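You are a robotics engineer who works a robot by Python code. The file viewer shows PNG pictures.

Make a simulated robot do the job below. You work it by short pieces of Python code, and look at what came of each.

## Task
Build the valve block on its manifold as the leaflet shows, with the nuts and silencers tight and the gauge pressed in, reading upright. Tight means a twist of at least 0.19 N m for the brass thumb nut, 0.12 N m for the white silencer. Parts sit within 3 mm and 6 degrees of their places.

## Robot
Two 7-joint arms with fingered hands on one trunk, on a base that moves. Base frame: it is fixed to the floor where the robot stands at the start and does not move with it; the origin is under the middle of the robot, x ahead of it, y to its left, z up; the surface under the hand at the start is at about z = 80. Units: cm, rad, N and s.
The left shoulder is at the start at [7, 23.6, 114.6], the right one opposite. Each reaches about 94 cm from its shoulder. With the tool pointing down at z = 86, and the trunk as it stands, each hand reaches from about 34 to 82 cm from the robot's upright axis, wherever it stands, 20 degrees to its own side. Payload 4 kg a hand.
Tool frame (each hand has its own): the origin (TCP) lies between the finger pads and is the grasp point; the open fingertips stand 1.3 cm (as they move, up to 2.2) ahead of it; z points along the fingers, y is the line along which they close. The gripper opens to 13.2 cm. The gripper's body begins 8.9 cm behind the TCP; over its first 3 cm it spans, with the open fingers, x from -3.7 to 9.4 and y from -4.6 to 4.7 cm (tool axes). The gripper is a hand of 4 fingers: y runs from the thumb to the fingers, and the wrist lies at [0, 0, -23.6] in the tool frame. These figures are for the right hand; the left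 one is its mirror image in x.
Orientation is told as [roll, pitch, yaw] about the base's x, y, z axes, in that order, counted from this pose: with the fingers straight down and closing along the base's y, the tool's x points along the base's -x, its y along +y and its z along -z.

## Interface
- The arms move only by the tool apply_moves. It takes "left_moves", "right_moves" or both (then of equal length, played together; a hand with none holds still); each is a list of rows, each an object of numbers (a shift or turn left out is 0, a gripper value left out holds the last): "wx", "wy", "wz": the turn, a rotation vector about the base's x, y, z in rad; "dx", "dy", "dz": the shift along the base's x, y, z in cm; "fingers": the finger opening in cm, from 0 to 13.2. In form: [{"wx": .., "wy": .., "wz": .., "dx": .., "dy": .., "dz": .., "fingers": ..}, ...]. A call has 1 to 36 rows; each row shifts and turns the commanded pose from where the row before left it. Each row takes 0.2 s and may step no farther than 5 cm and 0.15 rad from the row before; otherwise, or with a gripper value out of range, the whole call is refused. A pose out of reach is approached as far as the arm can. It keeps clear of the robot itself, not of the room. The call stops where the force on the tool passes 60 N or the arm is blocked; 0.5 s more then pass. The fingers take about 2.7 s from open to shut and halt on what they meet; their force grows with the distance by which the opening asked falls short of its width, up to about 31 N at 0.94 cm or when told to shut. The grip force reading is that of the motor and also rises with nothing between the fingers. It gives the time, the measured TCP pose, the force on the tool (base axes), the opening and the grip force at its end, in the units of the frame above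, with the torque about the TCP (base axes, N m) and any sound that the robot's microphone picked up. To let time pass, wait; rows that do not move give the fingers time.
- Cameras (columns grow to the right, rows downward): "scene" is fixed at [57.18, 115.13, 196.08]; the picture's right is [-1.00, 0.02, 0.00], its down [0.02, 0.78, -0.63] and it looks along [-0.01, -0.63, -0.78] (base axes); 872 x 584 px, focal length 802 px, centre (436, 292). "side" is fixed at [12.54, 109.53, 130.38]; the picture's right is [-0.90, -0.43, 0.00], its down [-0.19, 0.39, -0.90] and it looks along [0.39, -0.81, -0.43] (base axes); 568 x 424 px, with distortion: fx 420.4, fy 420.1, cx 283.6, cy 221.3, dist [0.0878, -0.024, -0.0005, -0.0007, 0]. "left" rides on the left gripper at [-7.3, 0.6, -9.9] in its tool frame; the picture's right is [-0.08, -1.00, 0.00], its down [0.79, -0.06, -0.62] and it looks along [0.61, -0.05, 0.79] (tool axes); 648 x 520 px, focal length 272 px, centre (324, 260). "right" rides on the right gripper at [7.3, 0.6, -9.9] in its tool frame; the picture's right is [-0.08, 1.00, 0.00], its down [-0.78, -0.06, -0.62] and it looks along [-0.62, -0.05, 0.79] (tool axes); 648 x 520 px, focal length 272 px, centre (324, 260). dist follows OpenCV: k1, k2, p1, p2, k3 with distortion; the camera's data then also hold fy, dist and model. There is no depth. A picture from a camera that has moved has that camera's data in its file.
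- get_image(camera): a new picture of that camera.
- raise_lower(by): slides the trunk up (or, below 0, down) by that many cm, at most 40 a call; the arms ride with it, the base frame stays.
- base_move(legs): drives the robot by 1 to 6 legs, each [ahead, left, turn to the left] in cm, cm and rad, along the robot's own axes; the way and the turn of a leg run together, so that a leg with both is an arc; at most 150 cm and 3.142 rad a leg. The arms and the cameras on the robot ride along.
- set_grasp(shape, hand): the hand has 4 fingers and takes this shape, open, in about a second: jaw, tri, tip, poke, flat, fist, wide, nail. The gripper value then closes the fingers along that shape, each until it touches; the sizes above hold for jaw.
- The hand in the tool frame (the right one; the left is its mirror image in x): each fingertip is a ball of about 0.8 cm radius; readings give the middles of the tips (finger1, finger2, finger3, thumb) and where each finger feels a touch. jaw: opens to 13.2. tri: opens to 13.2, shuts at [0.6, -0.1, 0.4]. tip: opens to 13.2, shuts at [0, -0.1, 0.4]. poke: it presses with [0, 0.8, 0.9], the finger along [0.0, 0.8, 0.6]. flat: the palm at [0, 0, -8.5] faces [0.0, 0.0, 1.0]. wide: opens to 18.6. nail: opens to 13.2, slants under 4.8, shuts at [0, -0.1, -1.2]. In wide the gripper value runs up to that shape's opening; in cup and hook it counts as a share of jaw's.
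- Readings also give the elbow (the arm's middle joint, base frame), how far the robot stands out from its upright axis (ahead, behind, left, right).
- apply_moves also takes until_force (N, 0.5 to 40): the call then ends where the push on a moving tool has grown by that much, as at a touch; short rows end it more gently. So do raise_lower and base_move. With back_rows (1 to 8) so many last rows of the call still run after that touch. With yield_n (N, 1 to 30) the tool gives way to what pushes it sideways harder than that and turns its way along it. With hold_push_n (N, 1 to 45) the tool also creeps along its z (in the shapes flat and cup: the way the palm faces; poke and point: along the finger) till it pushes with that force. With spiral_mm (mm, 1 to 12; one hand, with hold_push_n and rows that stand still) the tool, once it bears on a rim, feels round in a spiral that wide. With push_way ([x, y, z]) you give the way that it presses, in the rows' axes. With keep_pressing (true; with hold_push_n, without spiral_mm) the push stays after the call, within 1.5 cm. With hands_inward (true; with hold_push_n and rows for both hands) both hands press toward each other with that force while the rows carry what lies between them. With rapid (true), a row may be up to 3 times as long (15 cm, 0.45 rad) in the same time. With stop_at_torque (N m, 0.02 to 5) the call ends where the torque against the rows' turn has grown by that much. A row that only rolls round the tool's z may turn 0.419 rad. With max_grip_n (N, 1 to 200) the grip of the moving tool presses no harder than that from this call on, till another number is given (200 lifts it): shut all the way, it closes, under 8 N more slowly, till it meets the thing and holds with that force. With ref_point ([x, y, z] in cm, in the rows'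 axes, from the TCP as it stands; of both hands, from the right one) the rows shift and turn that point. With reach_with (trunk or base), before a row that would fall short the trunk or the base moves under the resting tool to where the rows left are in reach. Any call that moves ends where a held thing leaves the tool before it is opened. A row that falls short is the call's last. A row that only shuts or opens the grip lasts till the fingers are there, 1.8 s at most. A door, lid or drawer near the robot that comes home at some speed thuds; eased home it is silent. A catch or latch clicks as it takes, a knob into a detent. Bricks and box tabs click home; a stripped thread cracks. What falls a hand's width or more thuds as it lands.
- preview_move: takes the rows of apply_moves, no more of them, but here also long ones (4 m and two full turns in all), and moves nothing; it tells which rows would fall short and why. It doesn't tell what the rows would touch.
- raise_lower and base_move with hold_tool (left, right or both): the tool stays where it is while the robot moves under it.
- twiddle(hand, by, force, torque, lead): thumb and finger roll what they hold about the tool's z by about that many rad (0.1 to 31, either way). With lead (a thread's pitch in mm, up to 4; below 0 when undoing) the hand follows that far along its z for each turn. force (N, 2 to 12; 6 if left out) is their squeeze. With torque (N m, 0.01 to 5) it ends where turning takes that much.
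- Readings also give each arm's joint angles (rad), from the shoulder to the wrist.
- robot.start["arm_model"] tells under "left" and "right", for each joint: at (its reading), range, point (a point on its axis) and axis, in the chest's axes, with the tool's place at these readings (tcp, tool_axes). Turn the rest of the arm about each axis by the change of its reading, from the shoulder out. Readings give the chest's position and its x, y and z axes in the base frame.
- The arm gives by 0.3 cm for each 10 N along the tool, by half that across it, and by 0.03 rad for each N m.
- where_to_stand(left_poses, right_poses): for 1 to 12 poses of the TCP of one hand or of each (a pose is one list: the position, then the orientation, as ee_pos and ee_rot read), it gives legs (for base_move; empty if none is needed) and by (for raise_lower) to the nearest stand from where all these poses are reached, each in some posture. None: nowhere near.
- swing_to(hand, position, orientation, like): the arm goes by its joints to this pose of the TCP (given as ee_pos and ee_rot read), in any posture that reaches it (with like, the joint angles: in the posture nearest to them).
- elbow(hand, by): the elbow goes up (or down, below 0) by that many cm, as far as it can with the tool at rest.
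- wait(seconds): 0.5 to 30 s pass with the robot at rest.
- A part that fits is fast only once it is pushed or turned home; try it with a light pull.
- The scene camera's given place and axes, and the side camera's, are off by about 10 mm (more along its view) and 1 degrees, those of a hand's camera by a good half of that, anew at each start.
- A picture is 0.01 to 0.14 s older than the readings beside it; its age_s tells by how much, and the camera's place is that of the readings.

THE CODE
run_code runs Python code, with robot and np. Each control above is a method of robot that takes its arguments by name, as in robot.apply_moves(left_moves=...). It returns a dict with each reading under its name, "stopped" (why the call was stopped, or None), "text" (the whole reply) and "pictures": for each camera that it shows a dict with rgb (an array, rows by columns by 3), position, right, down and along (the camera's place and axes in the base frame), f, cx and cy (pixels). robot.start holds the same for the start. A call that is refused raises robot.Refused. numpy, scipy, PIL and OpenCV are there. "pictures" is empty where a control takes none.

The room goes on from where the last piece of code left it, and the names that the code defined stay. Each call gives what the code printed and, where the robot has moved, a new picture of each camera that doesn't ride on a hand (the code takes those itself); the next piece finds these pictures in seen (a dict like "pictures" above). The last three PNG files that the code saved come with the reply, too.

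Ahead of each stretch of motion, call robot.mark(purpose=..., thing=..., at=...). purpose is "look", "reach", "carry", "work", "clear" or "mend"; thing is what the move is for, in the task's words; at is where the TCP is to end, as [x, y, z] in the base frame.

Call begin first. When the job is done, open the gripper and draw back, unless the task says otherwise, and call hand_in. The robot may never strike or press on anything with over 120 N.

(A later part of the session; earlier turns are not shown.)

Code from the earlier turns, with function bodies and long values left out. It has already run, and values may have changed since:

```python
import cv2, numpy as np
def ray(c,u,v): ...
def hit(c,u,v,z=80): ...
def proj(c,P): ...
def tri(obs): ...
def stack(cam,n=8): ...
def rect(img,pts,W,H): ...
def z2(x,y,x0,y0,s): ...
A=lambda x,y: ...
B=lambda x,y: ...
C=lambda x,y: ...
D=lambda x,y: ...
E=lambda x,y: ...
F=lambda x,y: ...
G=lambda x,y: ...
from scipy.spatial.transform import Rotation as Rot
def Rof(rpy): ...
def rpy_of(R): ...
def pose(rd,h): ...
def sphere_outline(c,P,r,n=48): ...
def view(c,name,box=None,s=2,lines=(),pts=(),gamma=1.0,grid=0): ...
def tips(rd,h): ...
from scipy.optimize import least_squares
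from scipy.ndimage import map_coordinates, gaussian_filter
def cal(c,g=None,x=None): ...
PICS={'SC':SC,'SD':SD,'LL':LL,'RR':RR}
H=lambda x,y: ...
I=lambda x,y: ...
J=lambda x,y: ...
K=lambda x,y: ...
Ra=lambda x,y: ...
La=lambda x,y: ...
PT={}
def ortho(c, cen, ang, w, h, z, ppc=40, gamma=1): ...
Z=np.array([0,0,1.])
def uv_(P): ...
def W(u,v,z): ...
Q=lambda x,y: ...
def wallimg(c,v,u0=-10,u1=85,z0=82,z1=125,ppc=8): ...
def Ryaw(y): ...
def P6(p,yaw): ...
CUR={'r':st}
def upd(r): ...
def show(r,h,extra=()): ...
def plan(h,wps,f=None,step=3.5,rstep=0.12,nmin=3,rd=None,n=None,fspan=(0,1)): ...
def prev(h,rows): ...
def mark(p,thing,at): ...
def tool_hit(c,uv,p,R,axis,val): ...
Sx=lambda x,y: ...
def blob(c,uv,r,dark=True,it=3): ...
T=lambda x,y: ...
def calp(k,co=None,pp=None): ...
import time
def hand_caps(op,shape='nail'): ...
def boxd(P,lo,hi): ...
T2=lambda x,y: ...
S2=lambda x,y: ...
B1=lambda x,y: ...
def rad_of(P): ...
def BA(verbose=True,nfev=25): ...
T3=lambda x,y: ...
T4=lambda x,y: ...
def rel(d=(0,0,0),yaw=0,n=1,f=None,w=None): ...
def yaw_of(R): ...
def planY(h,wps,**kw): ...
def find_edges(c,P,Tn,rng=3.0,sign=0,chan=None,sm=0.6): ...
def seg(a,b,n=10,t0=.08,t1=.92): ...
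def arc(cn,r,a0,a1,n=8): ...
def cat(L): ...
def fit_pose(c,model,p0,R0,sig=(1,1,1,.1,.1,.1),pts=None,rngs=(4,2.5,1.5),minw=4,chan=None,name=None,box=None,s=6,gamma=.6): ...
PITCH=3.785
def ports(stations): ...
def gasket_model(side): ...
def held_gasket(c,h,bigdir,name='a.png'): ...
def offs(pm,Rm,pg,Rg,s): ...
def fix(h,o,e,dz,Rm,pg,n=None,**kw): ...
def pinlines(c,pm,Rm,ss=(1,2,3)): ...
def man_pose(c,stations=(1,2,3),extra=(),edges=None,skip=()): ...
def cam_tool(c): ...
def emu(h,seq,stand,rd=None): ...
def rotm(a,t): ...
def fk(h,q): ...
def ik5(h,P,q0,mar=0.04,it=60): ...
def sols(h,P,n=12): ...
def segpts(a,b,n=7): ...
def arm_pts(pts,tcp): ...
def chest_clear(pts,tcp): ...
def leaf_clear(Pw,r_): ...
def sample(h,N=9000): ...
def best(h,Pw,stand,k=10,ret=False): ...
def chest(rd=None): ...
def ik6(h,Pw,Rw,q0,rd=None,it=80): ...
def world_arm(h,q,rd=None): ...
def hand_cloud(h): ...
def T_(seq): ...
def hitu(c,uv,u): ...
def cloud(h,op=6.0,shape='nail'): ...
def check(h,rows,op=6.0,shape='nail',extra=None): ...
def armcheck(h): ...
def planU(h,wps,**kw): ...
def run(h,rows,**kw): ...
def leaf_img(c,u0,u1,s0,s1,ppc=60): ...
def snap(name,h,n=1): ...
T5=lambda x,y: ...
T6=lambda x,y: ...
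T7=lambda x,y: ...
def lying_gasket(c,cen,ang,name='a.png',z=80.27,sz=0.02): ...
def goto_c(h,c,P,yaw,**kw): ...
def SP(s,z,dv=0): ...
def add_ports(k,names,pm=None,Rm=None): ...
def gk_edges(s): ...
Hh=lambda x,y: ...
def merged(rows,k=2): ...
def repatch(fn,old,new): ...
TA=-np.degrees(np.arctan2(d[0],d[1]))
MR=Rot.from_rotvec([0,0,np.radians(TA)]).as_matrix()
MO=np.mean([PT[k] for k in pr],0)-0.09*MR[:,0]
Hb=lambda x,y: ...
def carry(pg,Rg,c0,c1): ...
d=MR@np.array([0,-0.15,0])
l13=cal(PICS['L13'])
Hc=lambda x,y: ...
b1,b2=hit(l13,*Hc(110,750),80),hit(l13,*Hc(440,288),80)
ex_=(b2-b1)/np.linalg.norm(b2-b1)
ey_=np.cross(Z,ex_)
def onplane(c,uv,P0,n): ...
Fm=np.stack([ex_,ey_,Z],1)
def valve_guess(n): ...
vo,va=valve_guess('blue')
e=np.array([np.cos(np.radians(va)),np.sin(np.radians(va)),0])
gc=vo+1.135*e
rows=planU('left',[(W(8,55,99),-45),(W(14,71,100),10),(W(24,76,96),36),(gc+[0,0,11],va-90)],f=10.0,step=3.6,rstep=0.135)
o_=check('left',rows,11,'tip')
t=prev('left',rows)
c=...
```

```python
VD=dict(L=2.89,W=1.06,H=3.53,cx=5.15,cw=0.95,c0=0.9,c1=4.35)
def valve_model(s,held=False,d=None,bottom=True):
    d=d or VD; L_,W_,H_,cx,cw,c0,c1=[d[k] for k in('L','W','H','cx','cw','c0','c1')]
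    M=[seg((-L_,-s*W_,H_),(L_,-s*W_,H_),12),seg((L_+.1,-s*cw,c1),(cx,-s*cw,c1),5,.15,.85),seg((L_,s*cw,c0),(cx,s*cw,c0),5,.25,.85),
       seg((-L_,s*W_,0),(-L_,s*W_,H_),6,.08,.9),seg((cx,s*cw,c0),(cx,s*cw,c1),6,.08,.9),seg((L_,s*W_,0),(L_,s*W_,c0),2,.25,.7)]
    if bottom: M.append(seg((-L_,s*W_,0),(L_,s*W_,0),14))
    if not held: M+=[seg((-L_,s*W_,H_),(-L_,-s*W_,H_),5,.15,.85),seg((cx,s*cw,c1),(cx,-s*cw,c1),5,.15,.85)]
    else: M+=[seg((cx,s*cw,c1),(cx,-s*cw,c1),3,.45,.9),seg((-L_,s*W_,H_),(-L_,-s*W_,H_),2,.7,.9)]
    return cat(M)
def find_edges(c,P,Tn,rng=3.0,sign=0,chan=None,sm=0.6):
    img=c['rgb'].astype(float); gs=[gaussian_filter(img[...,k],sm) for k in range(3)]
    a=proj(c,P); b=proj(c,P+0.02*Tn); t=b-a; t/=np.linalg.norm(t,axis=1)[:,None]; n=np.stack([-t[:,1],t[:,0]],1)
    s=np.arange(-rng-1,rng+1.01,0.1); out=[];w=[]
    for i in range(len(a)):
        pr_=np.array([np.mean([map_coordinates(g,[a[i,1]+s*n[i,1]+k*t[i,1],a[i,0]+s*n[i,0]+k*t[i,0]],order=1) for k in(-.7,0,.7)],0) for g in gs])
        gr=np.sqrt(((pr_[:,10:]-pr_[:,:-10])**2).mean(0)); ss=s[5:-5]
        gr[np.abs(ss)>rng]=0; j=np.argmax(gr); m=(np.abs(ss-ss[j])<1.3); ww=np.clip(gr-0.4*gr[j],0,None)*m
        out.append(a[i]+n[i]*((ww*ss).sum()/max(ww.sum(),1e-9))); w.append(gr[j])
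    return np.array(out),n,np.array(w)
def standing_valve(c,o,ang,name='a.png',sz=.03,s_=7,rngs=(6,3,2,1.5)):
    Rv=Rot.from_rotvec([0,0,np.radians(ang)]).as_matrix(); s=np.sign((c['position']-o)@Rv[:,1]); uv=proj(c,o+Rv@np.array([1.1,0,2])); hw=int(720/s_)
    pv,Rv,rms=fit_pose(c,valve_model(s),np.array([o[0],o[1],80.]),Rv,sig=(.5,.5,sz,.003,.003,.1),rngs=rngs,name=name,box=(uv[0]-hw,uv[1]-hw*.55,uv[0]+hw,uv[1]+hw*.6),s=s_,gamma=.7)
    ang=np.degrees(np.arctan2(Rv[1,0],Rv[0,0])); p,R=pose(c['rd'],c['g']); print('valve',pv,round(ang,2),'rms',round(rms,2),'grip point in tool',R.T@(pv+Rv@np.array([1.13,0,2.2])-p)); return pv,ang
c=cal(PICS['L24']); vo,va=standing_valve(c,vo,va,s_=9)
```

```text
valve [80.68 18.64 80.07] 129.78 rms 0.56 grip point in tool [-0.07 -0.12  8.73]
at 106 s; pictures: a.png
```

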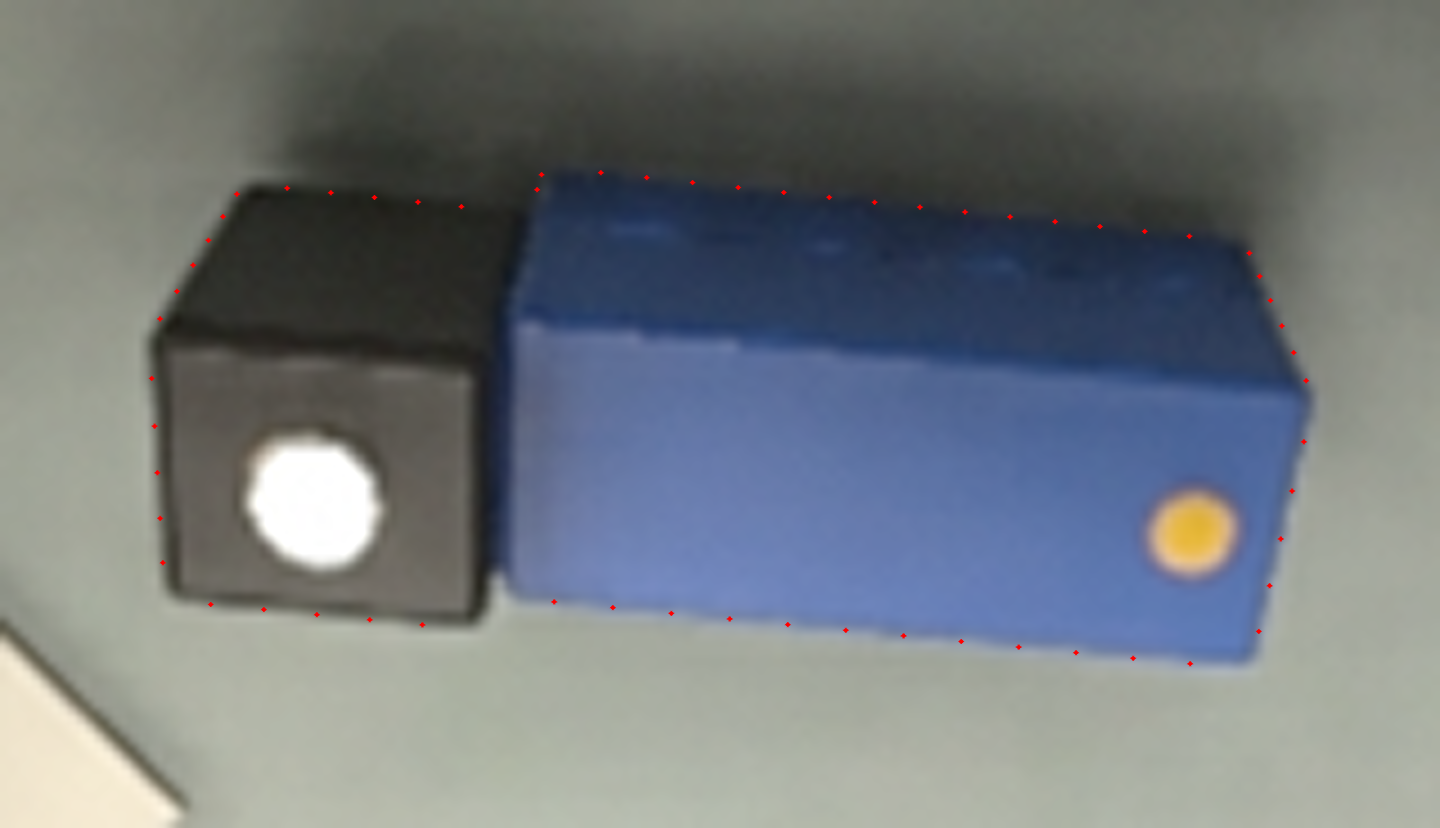

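```python
def valve_grip(vo,va,yaw,hz=2.3):
    e=np.array([np.cos(np.radians(va)),np.sin(np.radians(va)),0]); g=vo+1.13*e; g[2]=80+hz+0.47; return g+0.0*Ryaw(yaw)[:,1]
def predict(h,P,yaw):
    q=ik6(h,np.array(P),Ryaw(yaw),np.array(CUR['r'][h+'_joint angles'])); p,R,pts=world_arm(h,q); A_,r_=arm_pts(pts,p); v=leaf_clear(A_[:13],r_[:13]); print('predicted arm-leaf',round(v,1),q); return v
tg=valve_grip(vo,va,va-90); lc=predict('left',tg,va-90)
rows=goto_c('left',c,tg,va-90,step=2.0); o_=check('left',rows,10,'tip'); t=prev('left',rows)
if lc>2.5 and o_['leaf'][0]>0.8 and 'every row' in t:
    r=run('left',rows); armcheck('left'); time.sleep(0.8)
    c=snap('L25','left'); vo,va=standing_valve(c,vo,va,s_=4.5,sz=.1)
```

```text
predicted arm-leaf 7.3 [ 1.39  0.45 -2.09  1.13 -0.96  0.09 -1.34]
clear {'leaf': (1.6, 7), 'wall': (1.8, 6), 'stud': (33.1, 2), 'man': (25.5, 6)}
7 rows: every row is in reach
left fingertips at the last pose, as now bent (base frame): [[75.2, 28.9, 84.0], [76.3, 23.9, 82.3], [71.6, 25.9, 84.0], [83.8, 14.9, 82.5]]
stopped: None t 107.6 | ee_pos=[79.97, 19.36, 82.75] ee_rot=[0.006, 0.002, 0.695] wrist_force=[-0.1, 0.9, -0.9] ft_torque=[0.02, -0.02, 0.0] opening=10.07 gripper_force=0.1 joint angles=[1.389, 0.452, -2.082, 1.136, -0.967, 0.086, -1.335] elbow=[64.79, 37.67, 130.19]
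  > left joints allow a turn about the tool's z of: [1.92, -6.283]
arm: leaf 7.3 wall 4.6 elbow [ 45.04  60.2  130.02] j5 [ 28.21  76.51 114.34]
valve [80.59 18.76 79.89] 129.89 rms 0.73 grip point in tool [-0.02  0.1   0.57]
at 108 s; pictures: scene, side, a.png
```

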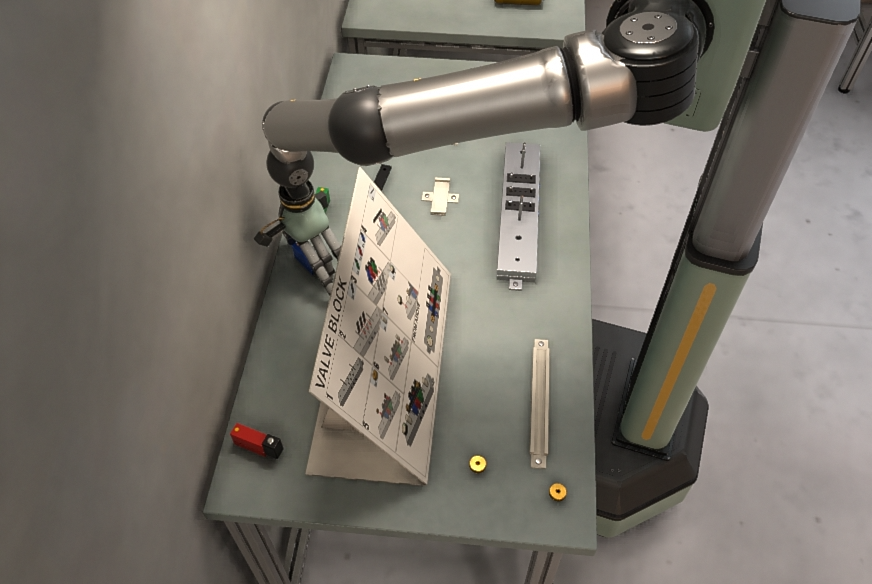

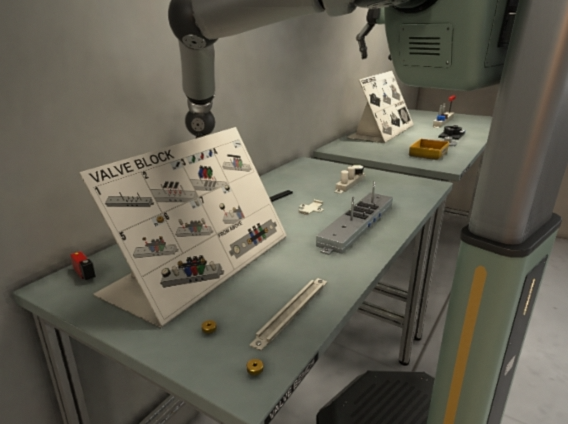

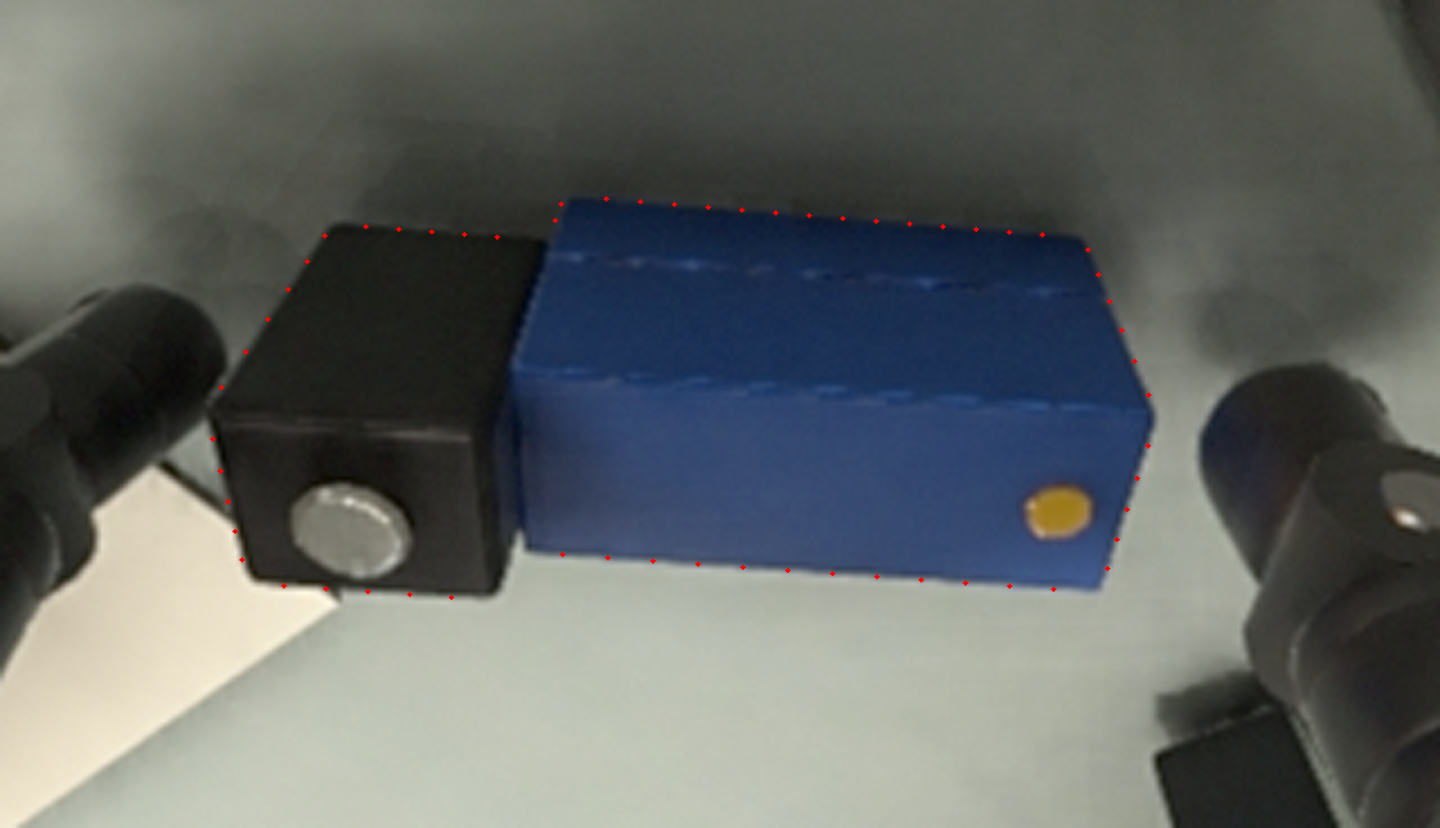

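```python
r=run('left',rel(f=6.8),max_grip_n=14); print(r['left_fingertips'])
mark('carry','blue valve',SP(1,86.1,1.13))
r=run('left',rel((0,0,0.6))+rel((0,0,4.5),n=3)); print(r['left_fingertips'])
c=snap('L26','left')
HV={}
def held_valve(c,coildir,name='a.png',init=None,bottom=True,rngs=(5,3,2,1.3),sig=(.3,.3,.3,.08,.03,.05)):
    h=c['g']; p,R=pose(c['rd'],h); ex=R[:,1]*coildir; ez=-R[:,2]; Rv=np.stack([ex,np.cross(ez,ex),ez],1); s=np.sign((c['position']-p)@Rv[:,1])
    p0=p+R@np.array([0,0,0.5])-Rv@np.array([1.13,0,2.25])
    if init is not None: p0,Rv=init
    pv,Rv,rms=fit_pose(c,valve_model(s,True,bottom=bottom),p0,Rv,sig=sig,rngs=rngs,name=name,box=(165,160,485,345),s=4.5,gamma=.7)
    print('valve rms',round(rms,2),'origin in tool',R.T@(pv-p),'tilt',np.degrees(Rot.from_matrix(np.stack([ex,np.cross(ez,ex),ez],1).T@Rv).as_rotvec())); return pv,Rv
pv,Rv=held_valve(c,1); cH=c
```

```text
stopped: None t 109.1 | ee_pos=[79.98, 19.36, 82.75] ee_rot=[0.004, 0.002, 0.695] wrist_force=[-0.4, 0.8, 0.3] ft_torque=[0.03, 0.01, -0.01] opening=7.38 gripper_force=14.0 joint angles=[1.389, 0.454, -2.082, 1.14, -0.965, 0.084, -1.333] elbow=[64.8, 37.99, 130.02]
  > left_touch: [-, [0.01, 3.75, 0.48], -, [0.06, -4.39, 0.39]]
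  > left joints allow a turn about the tool's z of: [1.92, -6.283]
[[-2.33, 9.26, -0.4], [0.03, 4.26, 0.5], [2.29, 9.17, -0.39], [0.02, -5.0, 0.37]]
stopped: None t 110.4 | ee_pos=[79.94, 19.65, 88.03] ee_rot=[0.004, 0.002, 0.695] wrist_force=[0.1, 0.4, -1.0] ft_torque=[0.0, -0.02, 0.02] opening=7.39 gripper_force=13.8 joint angles=[1.487, 0.518, -2.049, 1.271, -1.051, 0.077, -1.299] elbow=[65.33, 39.77, 133.1]
  > left_touch: [-, [-0.01, 3.86, 0.5], -, [0.02, -4.32, 0.41]]
  > left joints allow a turn about the tool's z of: [1.92, -4.538]
[[-2.28, 8.16, 0.2], [0.03, 4.44, 0.49], [2.32, 8.24, 0.22], [0.02, -5.0, 0.37]]
valve rms 0.88 origin in tool [-0.03 -1.42  2.74] tilt [ 0.51 -0.02 -0.3 ]
at 110 s; pictures: scene, side, a.png
```

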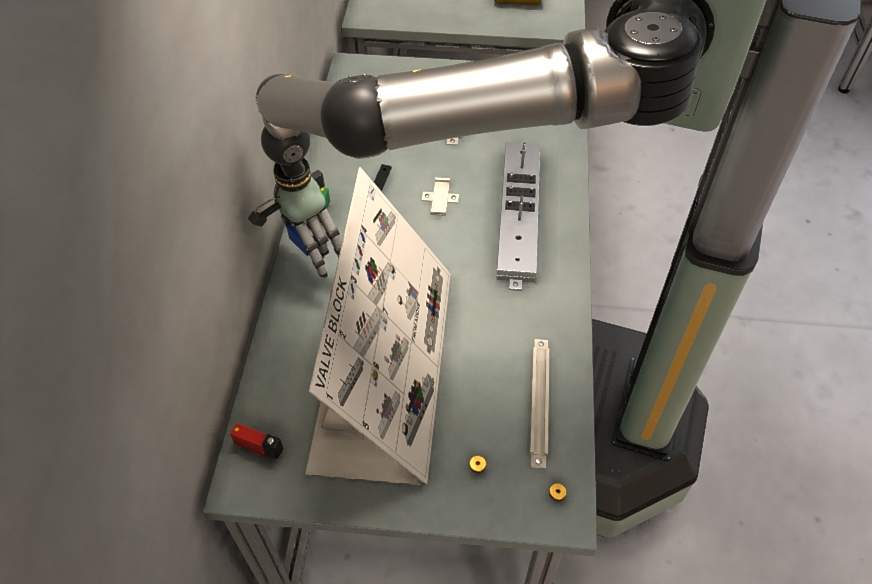

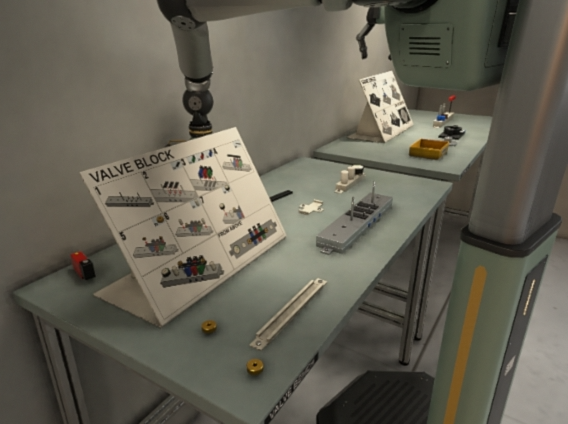

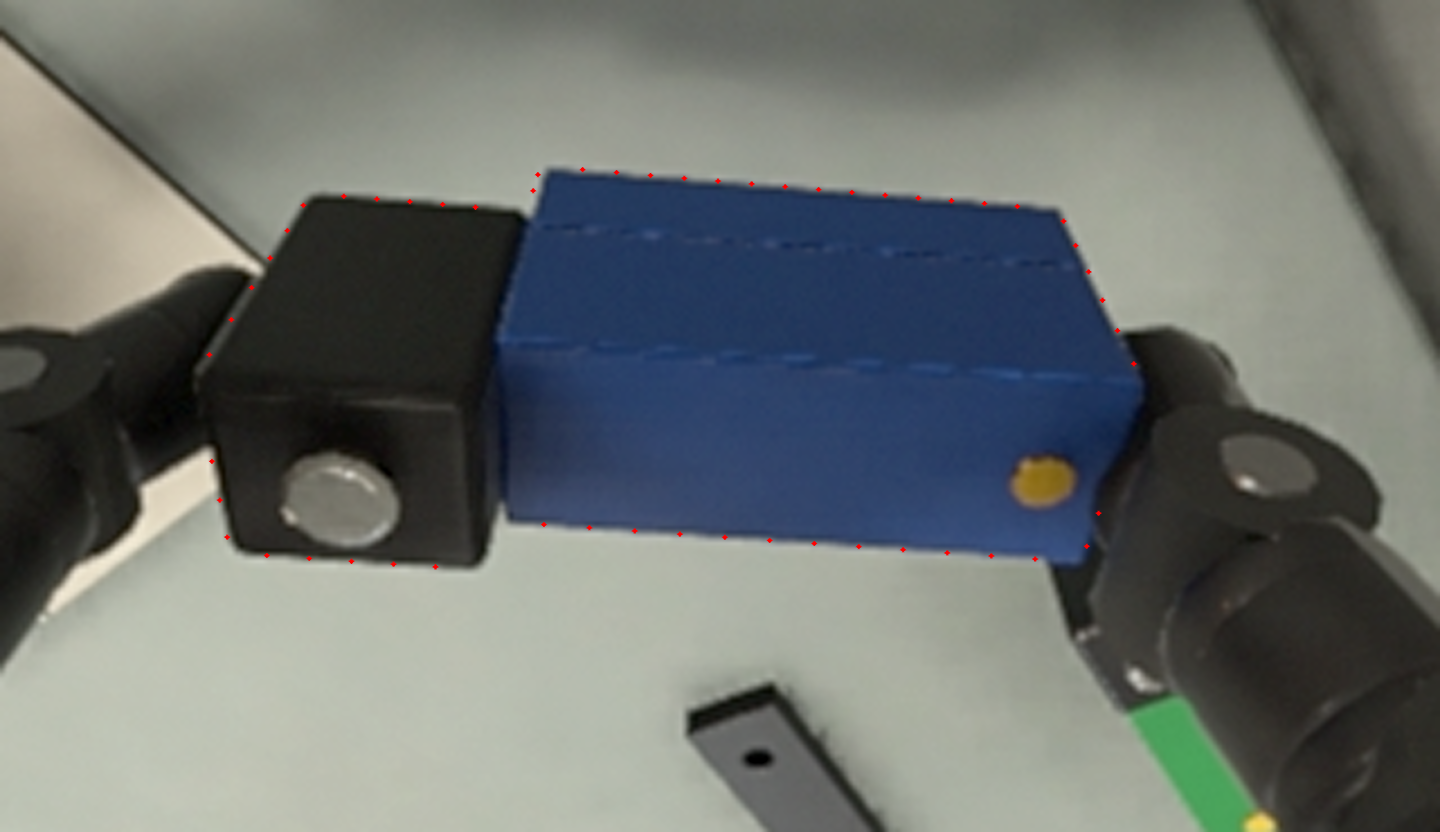

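```python
Hv=lambda x,y:z2(x,y,165,160,4.5)
s=np.sign((c['position']-pv)@Rv[:,1])
def vpts(d):
    L_,W_,H_,cx,cw,c0,c1=[d[k] for k in('L','W','H','cx','cw','c0','c1')]
    return [((L_,s*W_,0),(546,169)),((-L_,s*W_,0),(1061,212)),((-L_,s*W_,H_),(1143,384)),((-L_,-s*W_,H_),(1083,564)),((L_,-s*W_,H_),(506,521)),((L_,s*W_,H_),(497,342)),((cx,s*cw,c0),(310,194)),((cx,s*cw,c1),(196,383)),((cx,-s*cw,c1),(232,554))]
ks=['L','W','H','cw','c0','c1']
def f(x):
    d=dict(zip(ks,x[6:])); d['cx']=8.04-d['L']; p_=pv+Rv@x[:3]; R_=Rv@Rot.from_rotvec(x[3:6]).as_matrix(); P=vpts(d)
    return np.r_[(proj(c,p_+np.array([q[0] for q in P])@R_.T)-np.array([Hv(*q[1]) for q in P])).ravel()/0.4,x[3:6]/0.01]
so=least_squares(f,np.r_[np.zeros(6),[VD[k] for k in ks]]); print(dict(zip(ks,so.x[6:].round(3))),so.x[:6],so.fun.round(1))
```

```text
{'L': np.float64(2.851), 'W': np.float64(1.053), 'H': np.float64(3.451), 'cw': np.float64(0.941), 'c0': np.float64(0.781), 'c1': np.float64(4.245)} [-0.05 -0.02  0.1  -0.01  0.    0.01] [-0.   0.8 -0.3 -0.6  0.7  1.4 -0.5 -1.4 -0.9  1.2  0.8 -1.3  0.6  0.4 -0.5 -0.3  0.1 -0.  -0.9  0.2  0.7]
at 110 s; pictures: none, as the robot has not moved
```

```python
VD.update(L=2.85,W=1.05,H=3.48,cx=5.19,cw=.945,c0=.83,c1=4.29)
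pv,Rv=held_valve(cH,1,None); p,R=pose(cH['rd'],'left'); vin=R.T@(pv-p); Rin=R.T@Rv
def tcp_for(Pv,yaw_obj,vin,Rin):
    a=np.degrees(np.arctan2(Rin[1,0],-Rin[0,0])); yaw=yaw_obj-a; return Pv-Ryaw(yaw)@vin,yaw
MOL=MO+MR@np.array([0.02,-0.12,0.05])
tp,yw=tcp_for(MOL+MR@np.array([0,PITCH,5.0]),TA,vin,Rin); print(tp,yw)
rows=planU('left',[(W(25,76,95),36),(W(14,71,99),8),(W(9,55,98),-50),(tp+[2,0,4.5],yw+5),(tp,yw)],step=3.3,rstep=0.13)
o_=check('left',rows,7.5,'tip'); t=prev('left',rows)
if 'every row' in t and o_['leaf'][0]>1.5 and o_['wall'][0]>1.2:
    r=run('left',rows); print(r['left_fingertips'])
    c=snap('L27','left'); view(c,'b.png',(190,0,460,320),4,pinlines(c,MOL,MR),gamma=1)
    pv,Rv=held_valve(c,1,init=carry(pv,Rv,cH,c))
```

```text
valve rms 0.77 origin in tool [-0.07 -1.46  2.69] tilt [-0.36  0.2  -0.05]
[41.17  7.9  90.71] -97.05621027903868
clear {'leaf': (2.1, 1), 'wall': (1.8, 1), 'stud': (3.6, 24), 'man': (6.3, 24)}
24 rows: every row is in reach
left fingertips at the last pose, as now bent (base frame): [[49.1, 4.4, 90.4], [45.6, 7.2, 90.1], [49.7, 9.0, 90.4], [36.3, 8.3, 90.2]]
stopped: None t 115.6 | ee_pos=[41.25, 7.78, 90.7] ee_rot=[-0.002, 0.003, -1.69] wrist_force=[0.5, -0.8, -2.2] ft_torque=[0.0, 0.02, -0.04] opening=8.21 gripper_force=14.2 joint angles=[1.618, -0.07, -2.189, 2.133, -1.007, -0.274, -2.367] elbow=[61.49, 20.35, 137.16]
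  > left_touch: [-, [0.0, 3.78, 0.5], -, [0.02, -4.43, 0.4]]
  > left joints allow a turn about the tool's z of: [0.698, -5.411]
[[-2.32, 8.18, 0.32], [-0.02, 4.32, 0.46], [2.32, 8.18, 0.32], [0.02, -5.0, 0.37]]
valve rms 0.98 origin in tool [-0.1  -1.51  2.64] tilt [-0.83  0.42 -0.23]
at 116 s; pictures: scene, side, b.png, a.png
```

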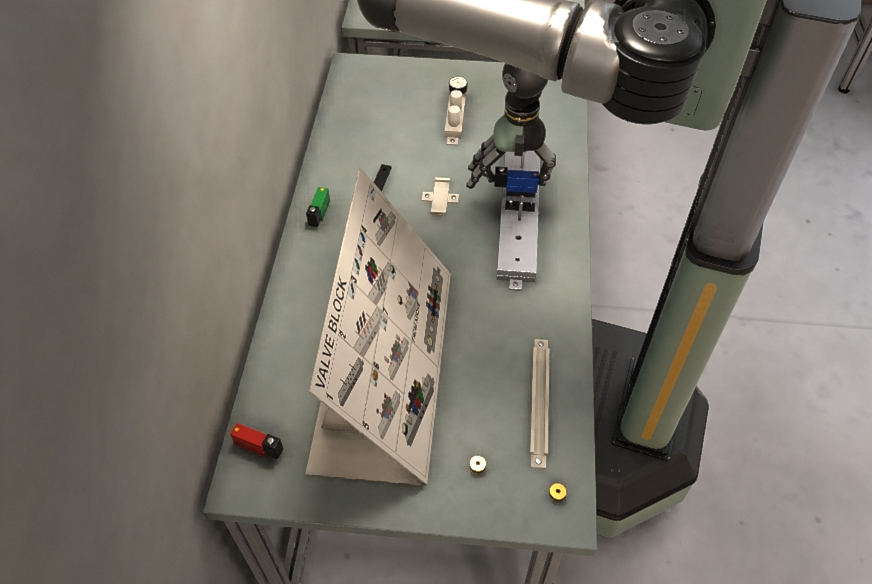

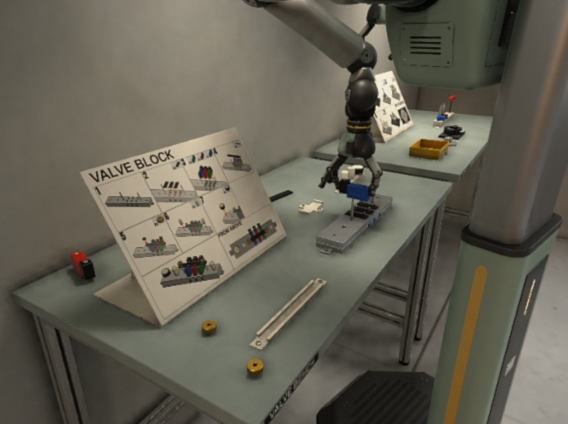

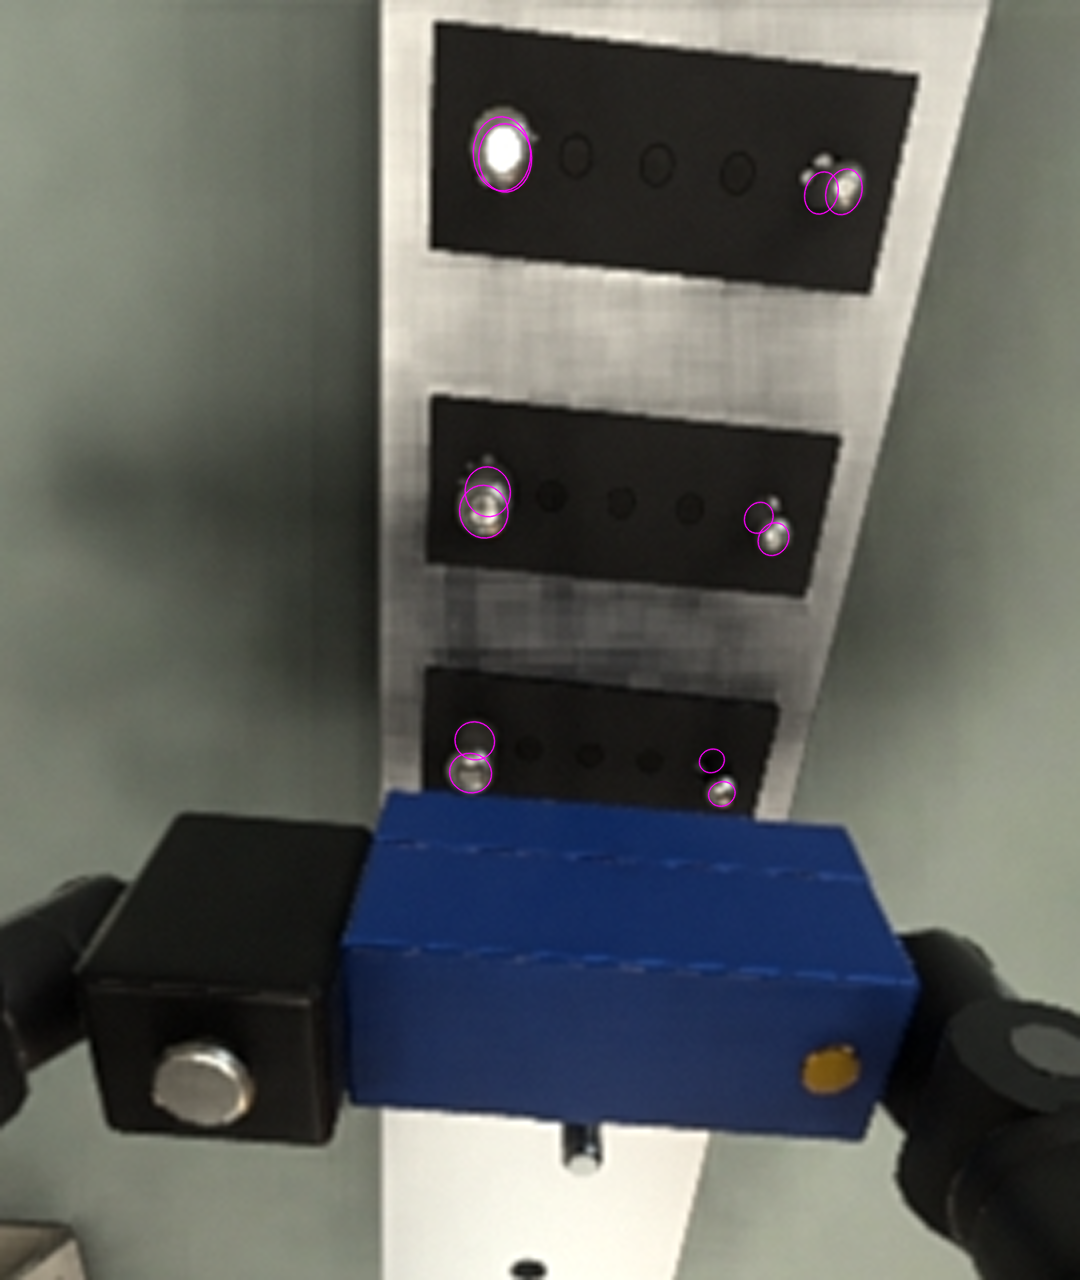

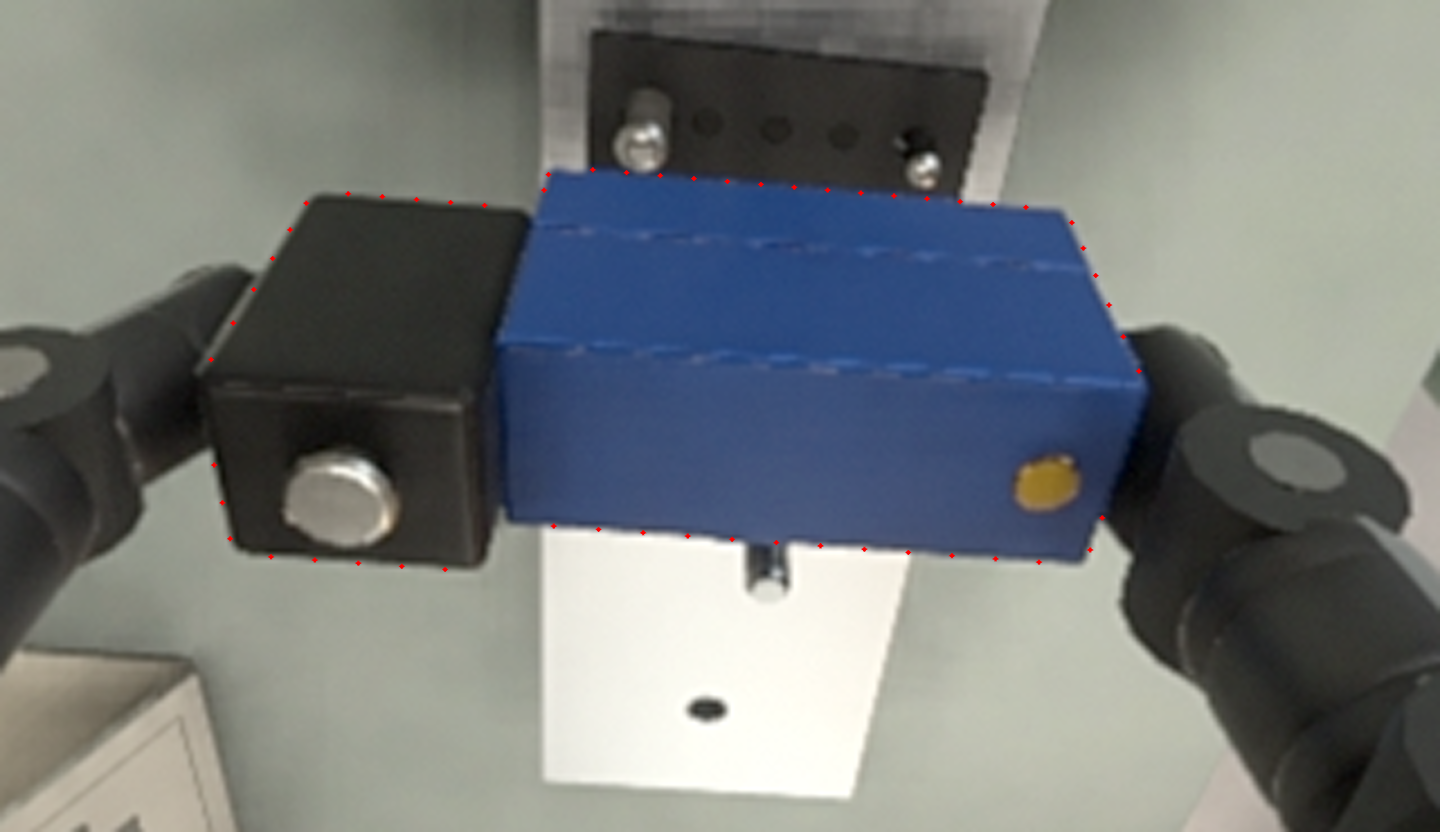

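```python
import inspect
c=cal(PICS['L27']) if 'rd' in PICS['L27'] else None
Hb_=lambda x,y:z2(x,y,190,0,4)
ex=[((2,-PITCH,1.4),Hb_(502,148)),((-2,-PITCH,1.4),Hb_(846,187)),((2,0,1.4),Hb_(485,510)),((-2,0,1.4),Hb_(774,537)),((2,PITCH,1.4),Hb_(470,773)),((-2,PITCH,1.4),Hb_(721,792)),((0,7.19,6.5),Hb_(583,1163)),((0,17.14,0),Hb_(528,1270))]
ex=[(np.array(a,float),np.array(b)) for a,b in ex]
pm,Rm=man_pose(c,(),extra=ex)
for P,px in ex: print(P,proj(c,pm+Rm@P)-px)
o,e=offs(pm,Rm,pv,Rv,1)
view(c,'a.png',(190,0,490,345),4,lines=pinlines(c,pm,Rm),gamma=.7)
```

```text
manifold fit 8 rms 0.75 shift [ 0.02 -0.17 -0.  ] rot deg [-0.19 -0.23 -0.08]
[ 2.   -3.79  1.4 ] [0.06 0.21]
[-2.   -3.79  1.4 ] [-0.02  0.12]
[2.  0.  1.4] [-0.36 -0.28]
[-2.   0.   1.4] [ 0.07 -0.12]
[2.   3.79 1.4 ] [-0.02 -0.43]
[-2.    3.79  1.4 ] [0.21 0.  ]
[0.   7.19 6.5 ] [-0.08  0.16]
[ 0.   17.14  0.  ] [0.07 0.08]
offset v,u,z [ 0.02 -0.28  5.07] rot deg (v,u,z) [-0.52  0.73  0.01]
at 116 s; pictures: a.png
```

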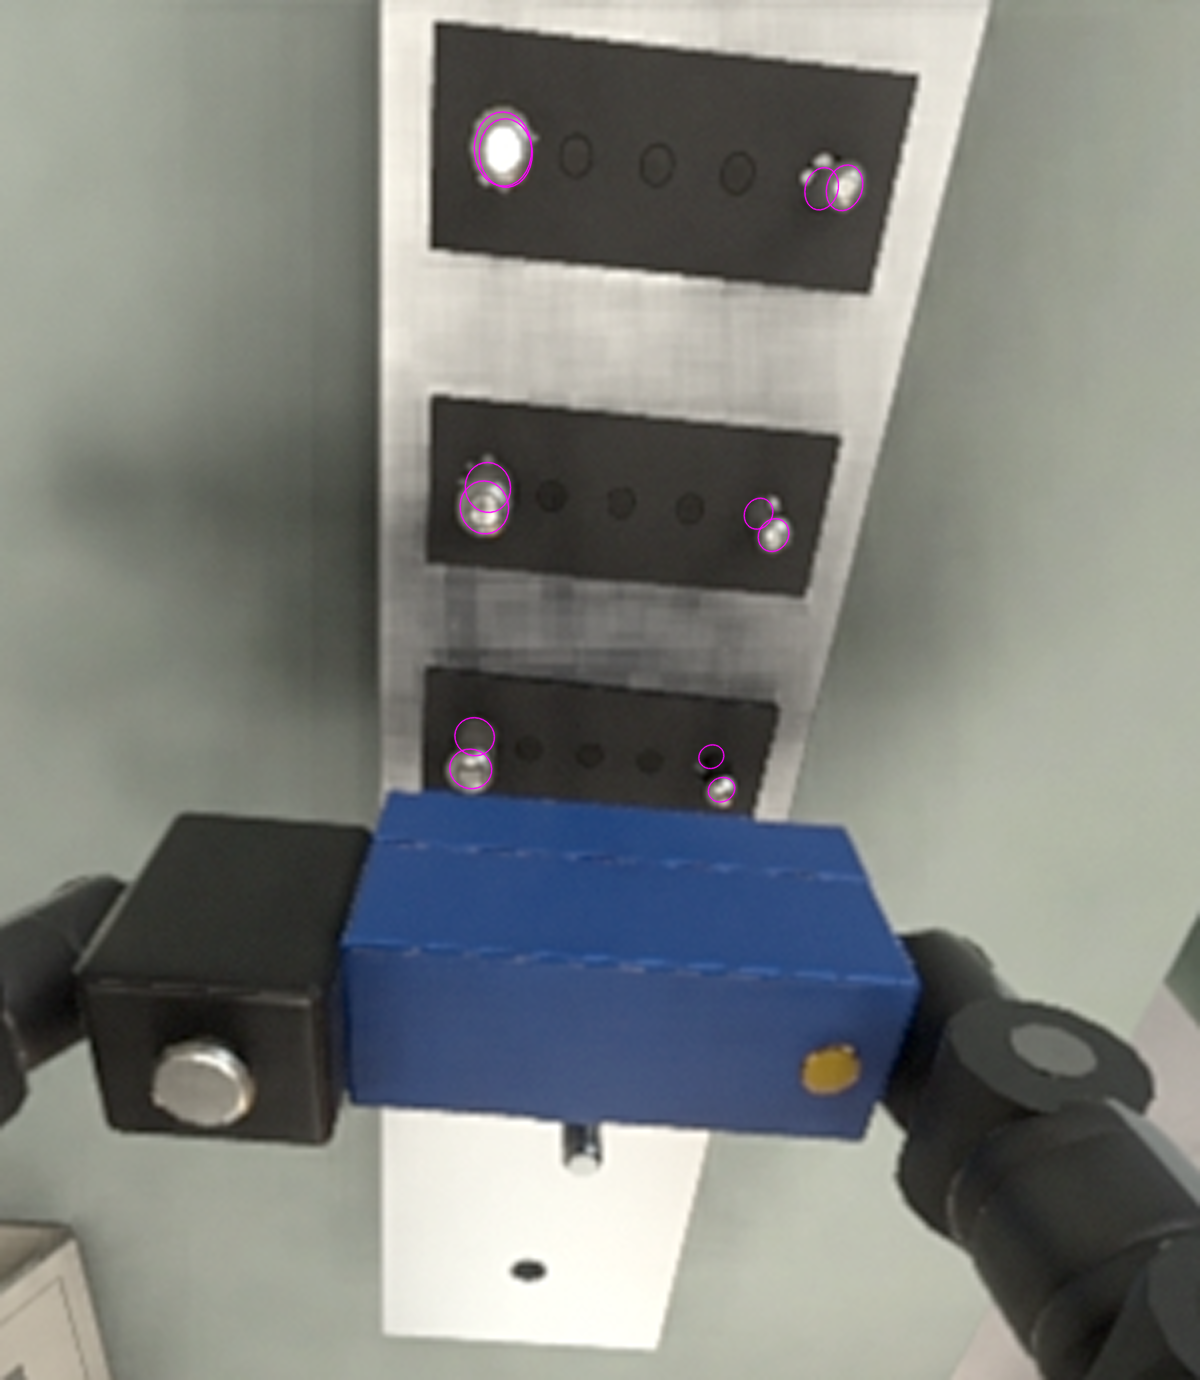

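```python
rows=fix('left',o,e,-3.2,Rm,pv,step=1.2); print(rows); check('left',rows,7.5,'tip')
mark('carry','blue valve',[41.3,8.05,86.0])
r=run('left',rows); show(r,'left')
c0=c; c=snap('L28','left'); pv1,Rv1=carry(pv,Rv,c0,c)
view(c,'a.png',(190,0,490,345),4,lines=pinlines(c,pm,Rm),gamma=.7)
```

```text
[{'dx': 0.0015685828902434196, 'dy': 0.029554074044215284, 'dz': -0.33950000745835496, 'wx': -1.0234320090931716e-19, 'wy': 3.729263989300341e-20, 'wz': -2.5662523229938234e-05}, {'dx': 0.0038094155905881166, 'dy': 0.07177417982166467, 'dz': -0.8245000181131559, 'wx': 6.974550074434374e-20, 'wy': -1.57323874514602e-20, 'wz': -6.232327070130896e-05}, {'dx': 0.004929831940764018, 'dy': 0.09288423271039026, 'dz': -1.0670000234405563, 'wx': -3.543012869138926e-21, 'wy': -4.867554973352906e-20, 'wz': -8.065364443697339e-05}, {'dx': 0.003361249050513493, 'dy': 0.06333015866617586, 'dz': -0.7275000159822014, 'wx': 8.618818002057875e-20, 'wy': -4.5557642044804905e-20, 'wz': -5.49911212070414e-05}, {'dx': 0.0011204163501759012, 'dy': 0.021110052888724695, 'dz': -0.24250000532740046, 'wx': -2.118258957837643e-19, 'wy': -1.6313889436816236e-19, 'wz': -1.833037373567801e-05}]
clear {'leaf': (13.0, 5), 'wall': (34.5, 5), 'stud': (3.2, 5), 'man': (3.1, 5)}
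stopped: None t 117.0 | ee_pos=[41.22, 8.04, 87.47] ee_rot=[-0.002, 0.001, -1.69] wrist_force=[0.0, -0.2, -1.2] ft_torque=[0.0, -0.02, -0.01] opening=8.21 gripper_force=14.0 joint angles=[1.546, -0.08, -2.248, 2.066, -0.967, -0.325, -2.421] elbow=[61.23, 20.19, 134.7]
  > left_touch: [-, [-0.02, 3.78, 0.46], -, [0.07, -4.34, 0.41]]
  > left joints allow a turn about the tool's z of: [0.698, -5.585]
stopped: None t 117.0 | ee_pos=[41.22, 8.04, 87.47] ee_rot=[-0.002, 0.001, -1.69] wrist_force=[0.0, -0.2, -1.2] ft_torque=[0.0, -0.02, -0.01] opening=8.21 gripper_force=14.0 joint angles=[1.546, -0.08, -2.248, 2.066, -0.967, -0.325, -2.421] elbow=[61.23, 20.19, 134.7]
  > left_touch: [-, [-0.02, 3.78, 0.46], -, [0.07, -4.34, 0.41]]
  > left joints allow a turn about the tool's z of: [0.698, -5.585]
at 117 s; pictures: scene, side, a.png
```

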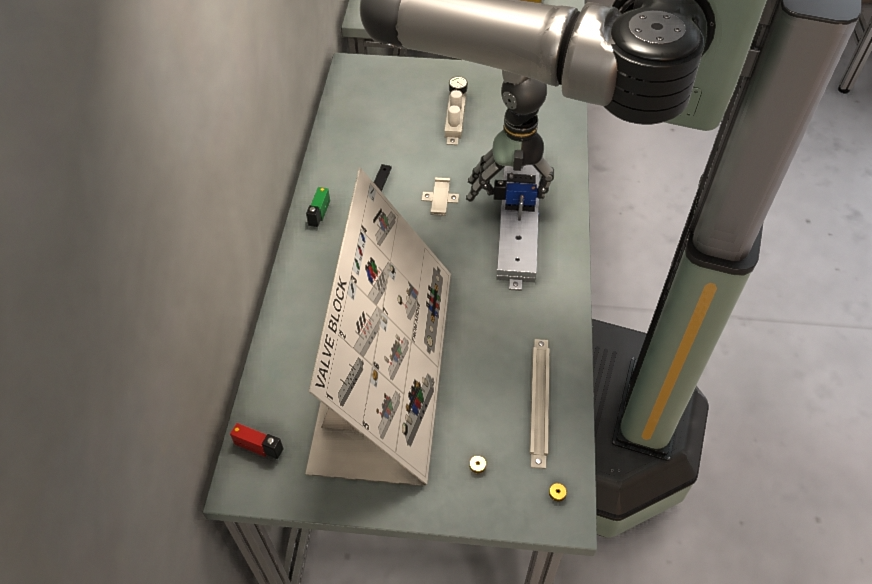

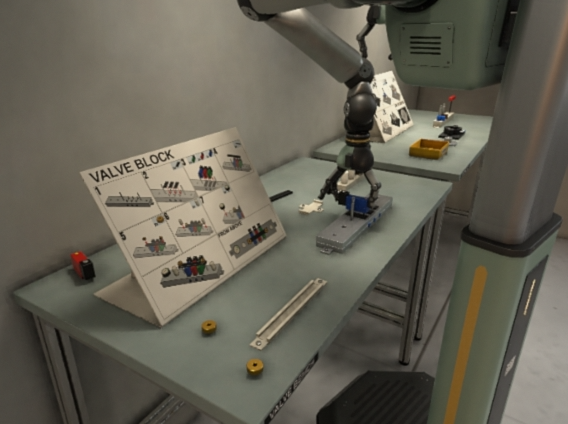

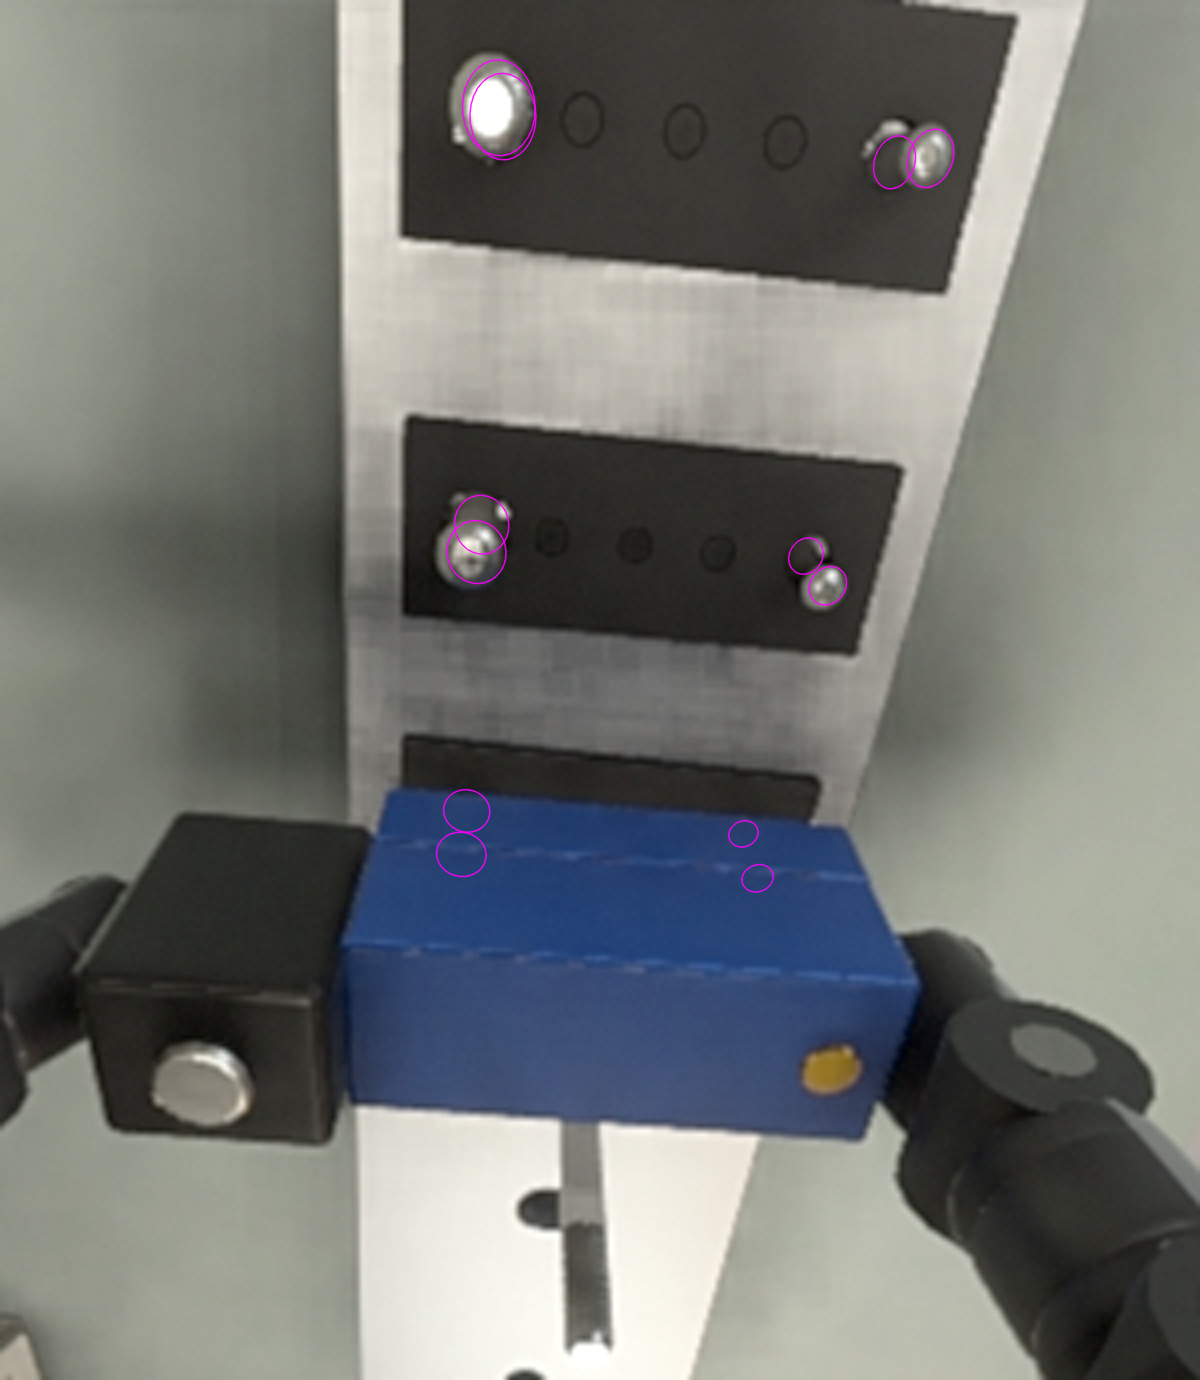

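```python
ex=[((2,-PITCH,1.4),Hb_(490,106)),((-2,-PITCH,1.4),Hb_(928,156)),((2,0,1.4),Hb_(470,556)),((-2,0,1.4),Hb_(824,589)),((0,7.19,6.5),Hb_(590,1355)),((0,11.75,0),Hb_(545,1209))]
ex=[(np.array(a,float),np.array(b)) for a,b in ex]
pm,Rm=man_pose(c,(),extra=ex)
for P,px in ex: print(P,proj(c,pm+Rm@P)-px)
o,e=offs(pm,Rm,pv1,Rv1,1)
```

```text
manifold fit 6 rms 1.24 shift [ 0.1  -0.17  0.09] rot deg [-0.17 -0.45 -0.13]
[ 2.   -3.79  1.4 ] [-0.03 -0.15]
[-2.   -3.79  1.4 ] [0.06 0.2 ]
[2.  0.  1.4] [-0.35 -0.03]
[-2.   0.   1.4] [0.1 0.1]
[0.   7.19 6.5 ] [-0.06 -0.61]
[ 0.   11.75  0.  ] [0.63 0.43]
offset v,u,z [-0.03 -0.08  1.77] rot deg (v,u,z) [-0.53  0.86  0.13]
at 117 s; pictures: none, as the robot has not moved
```

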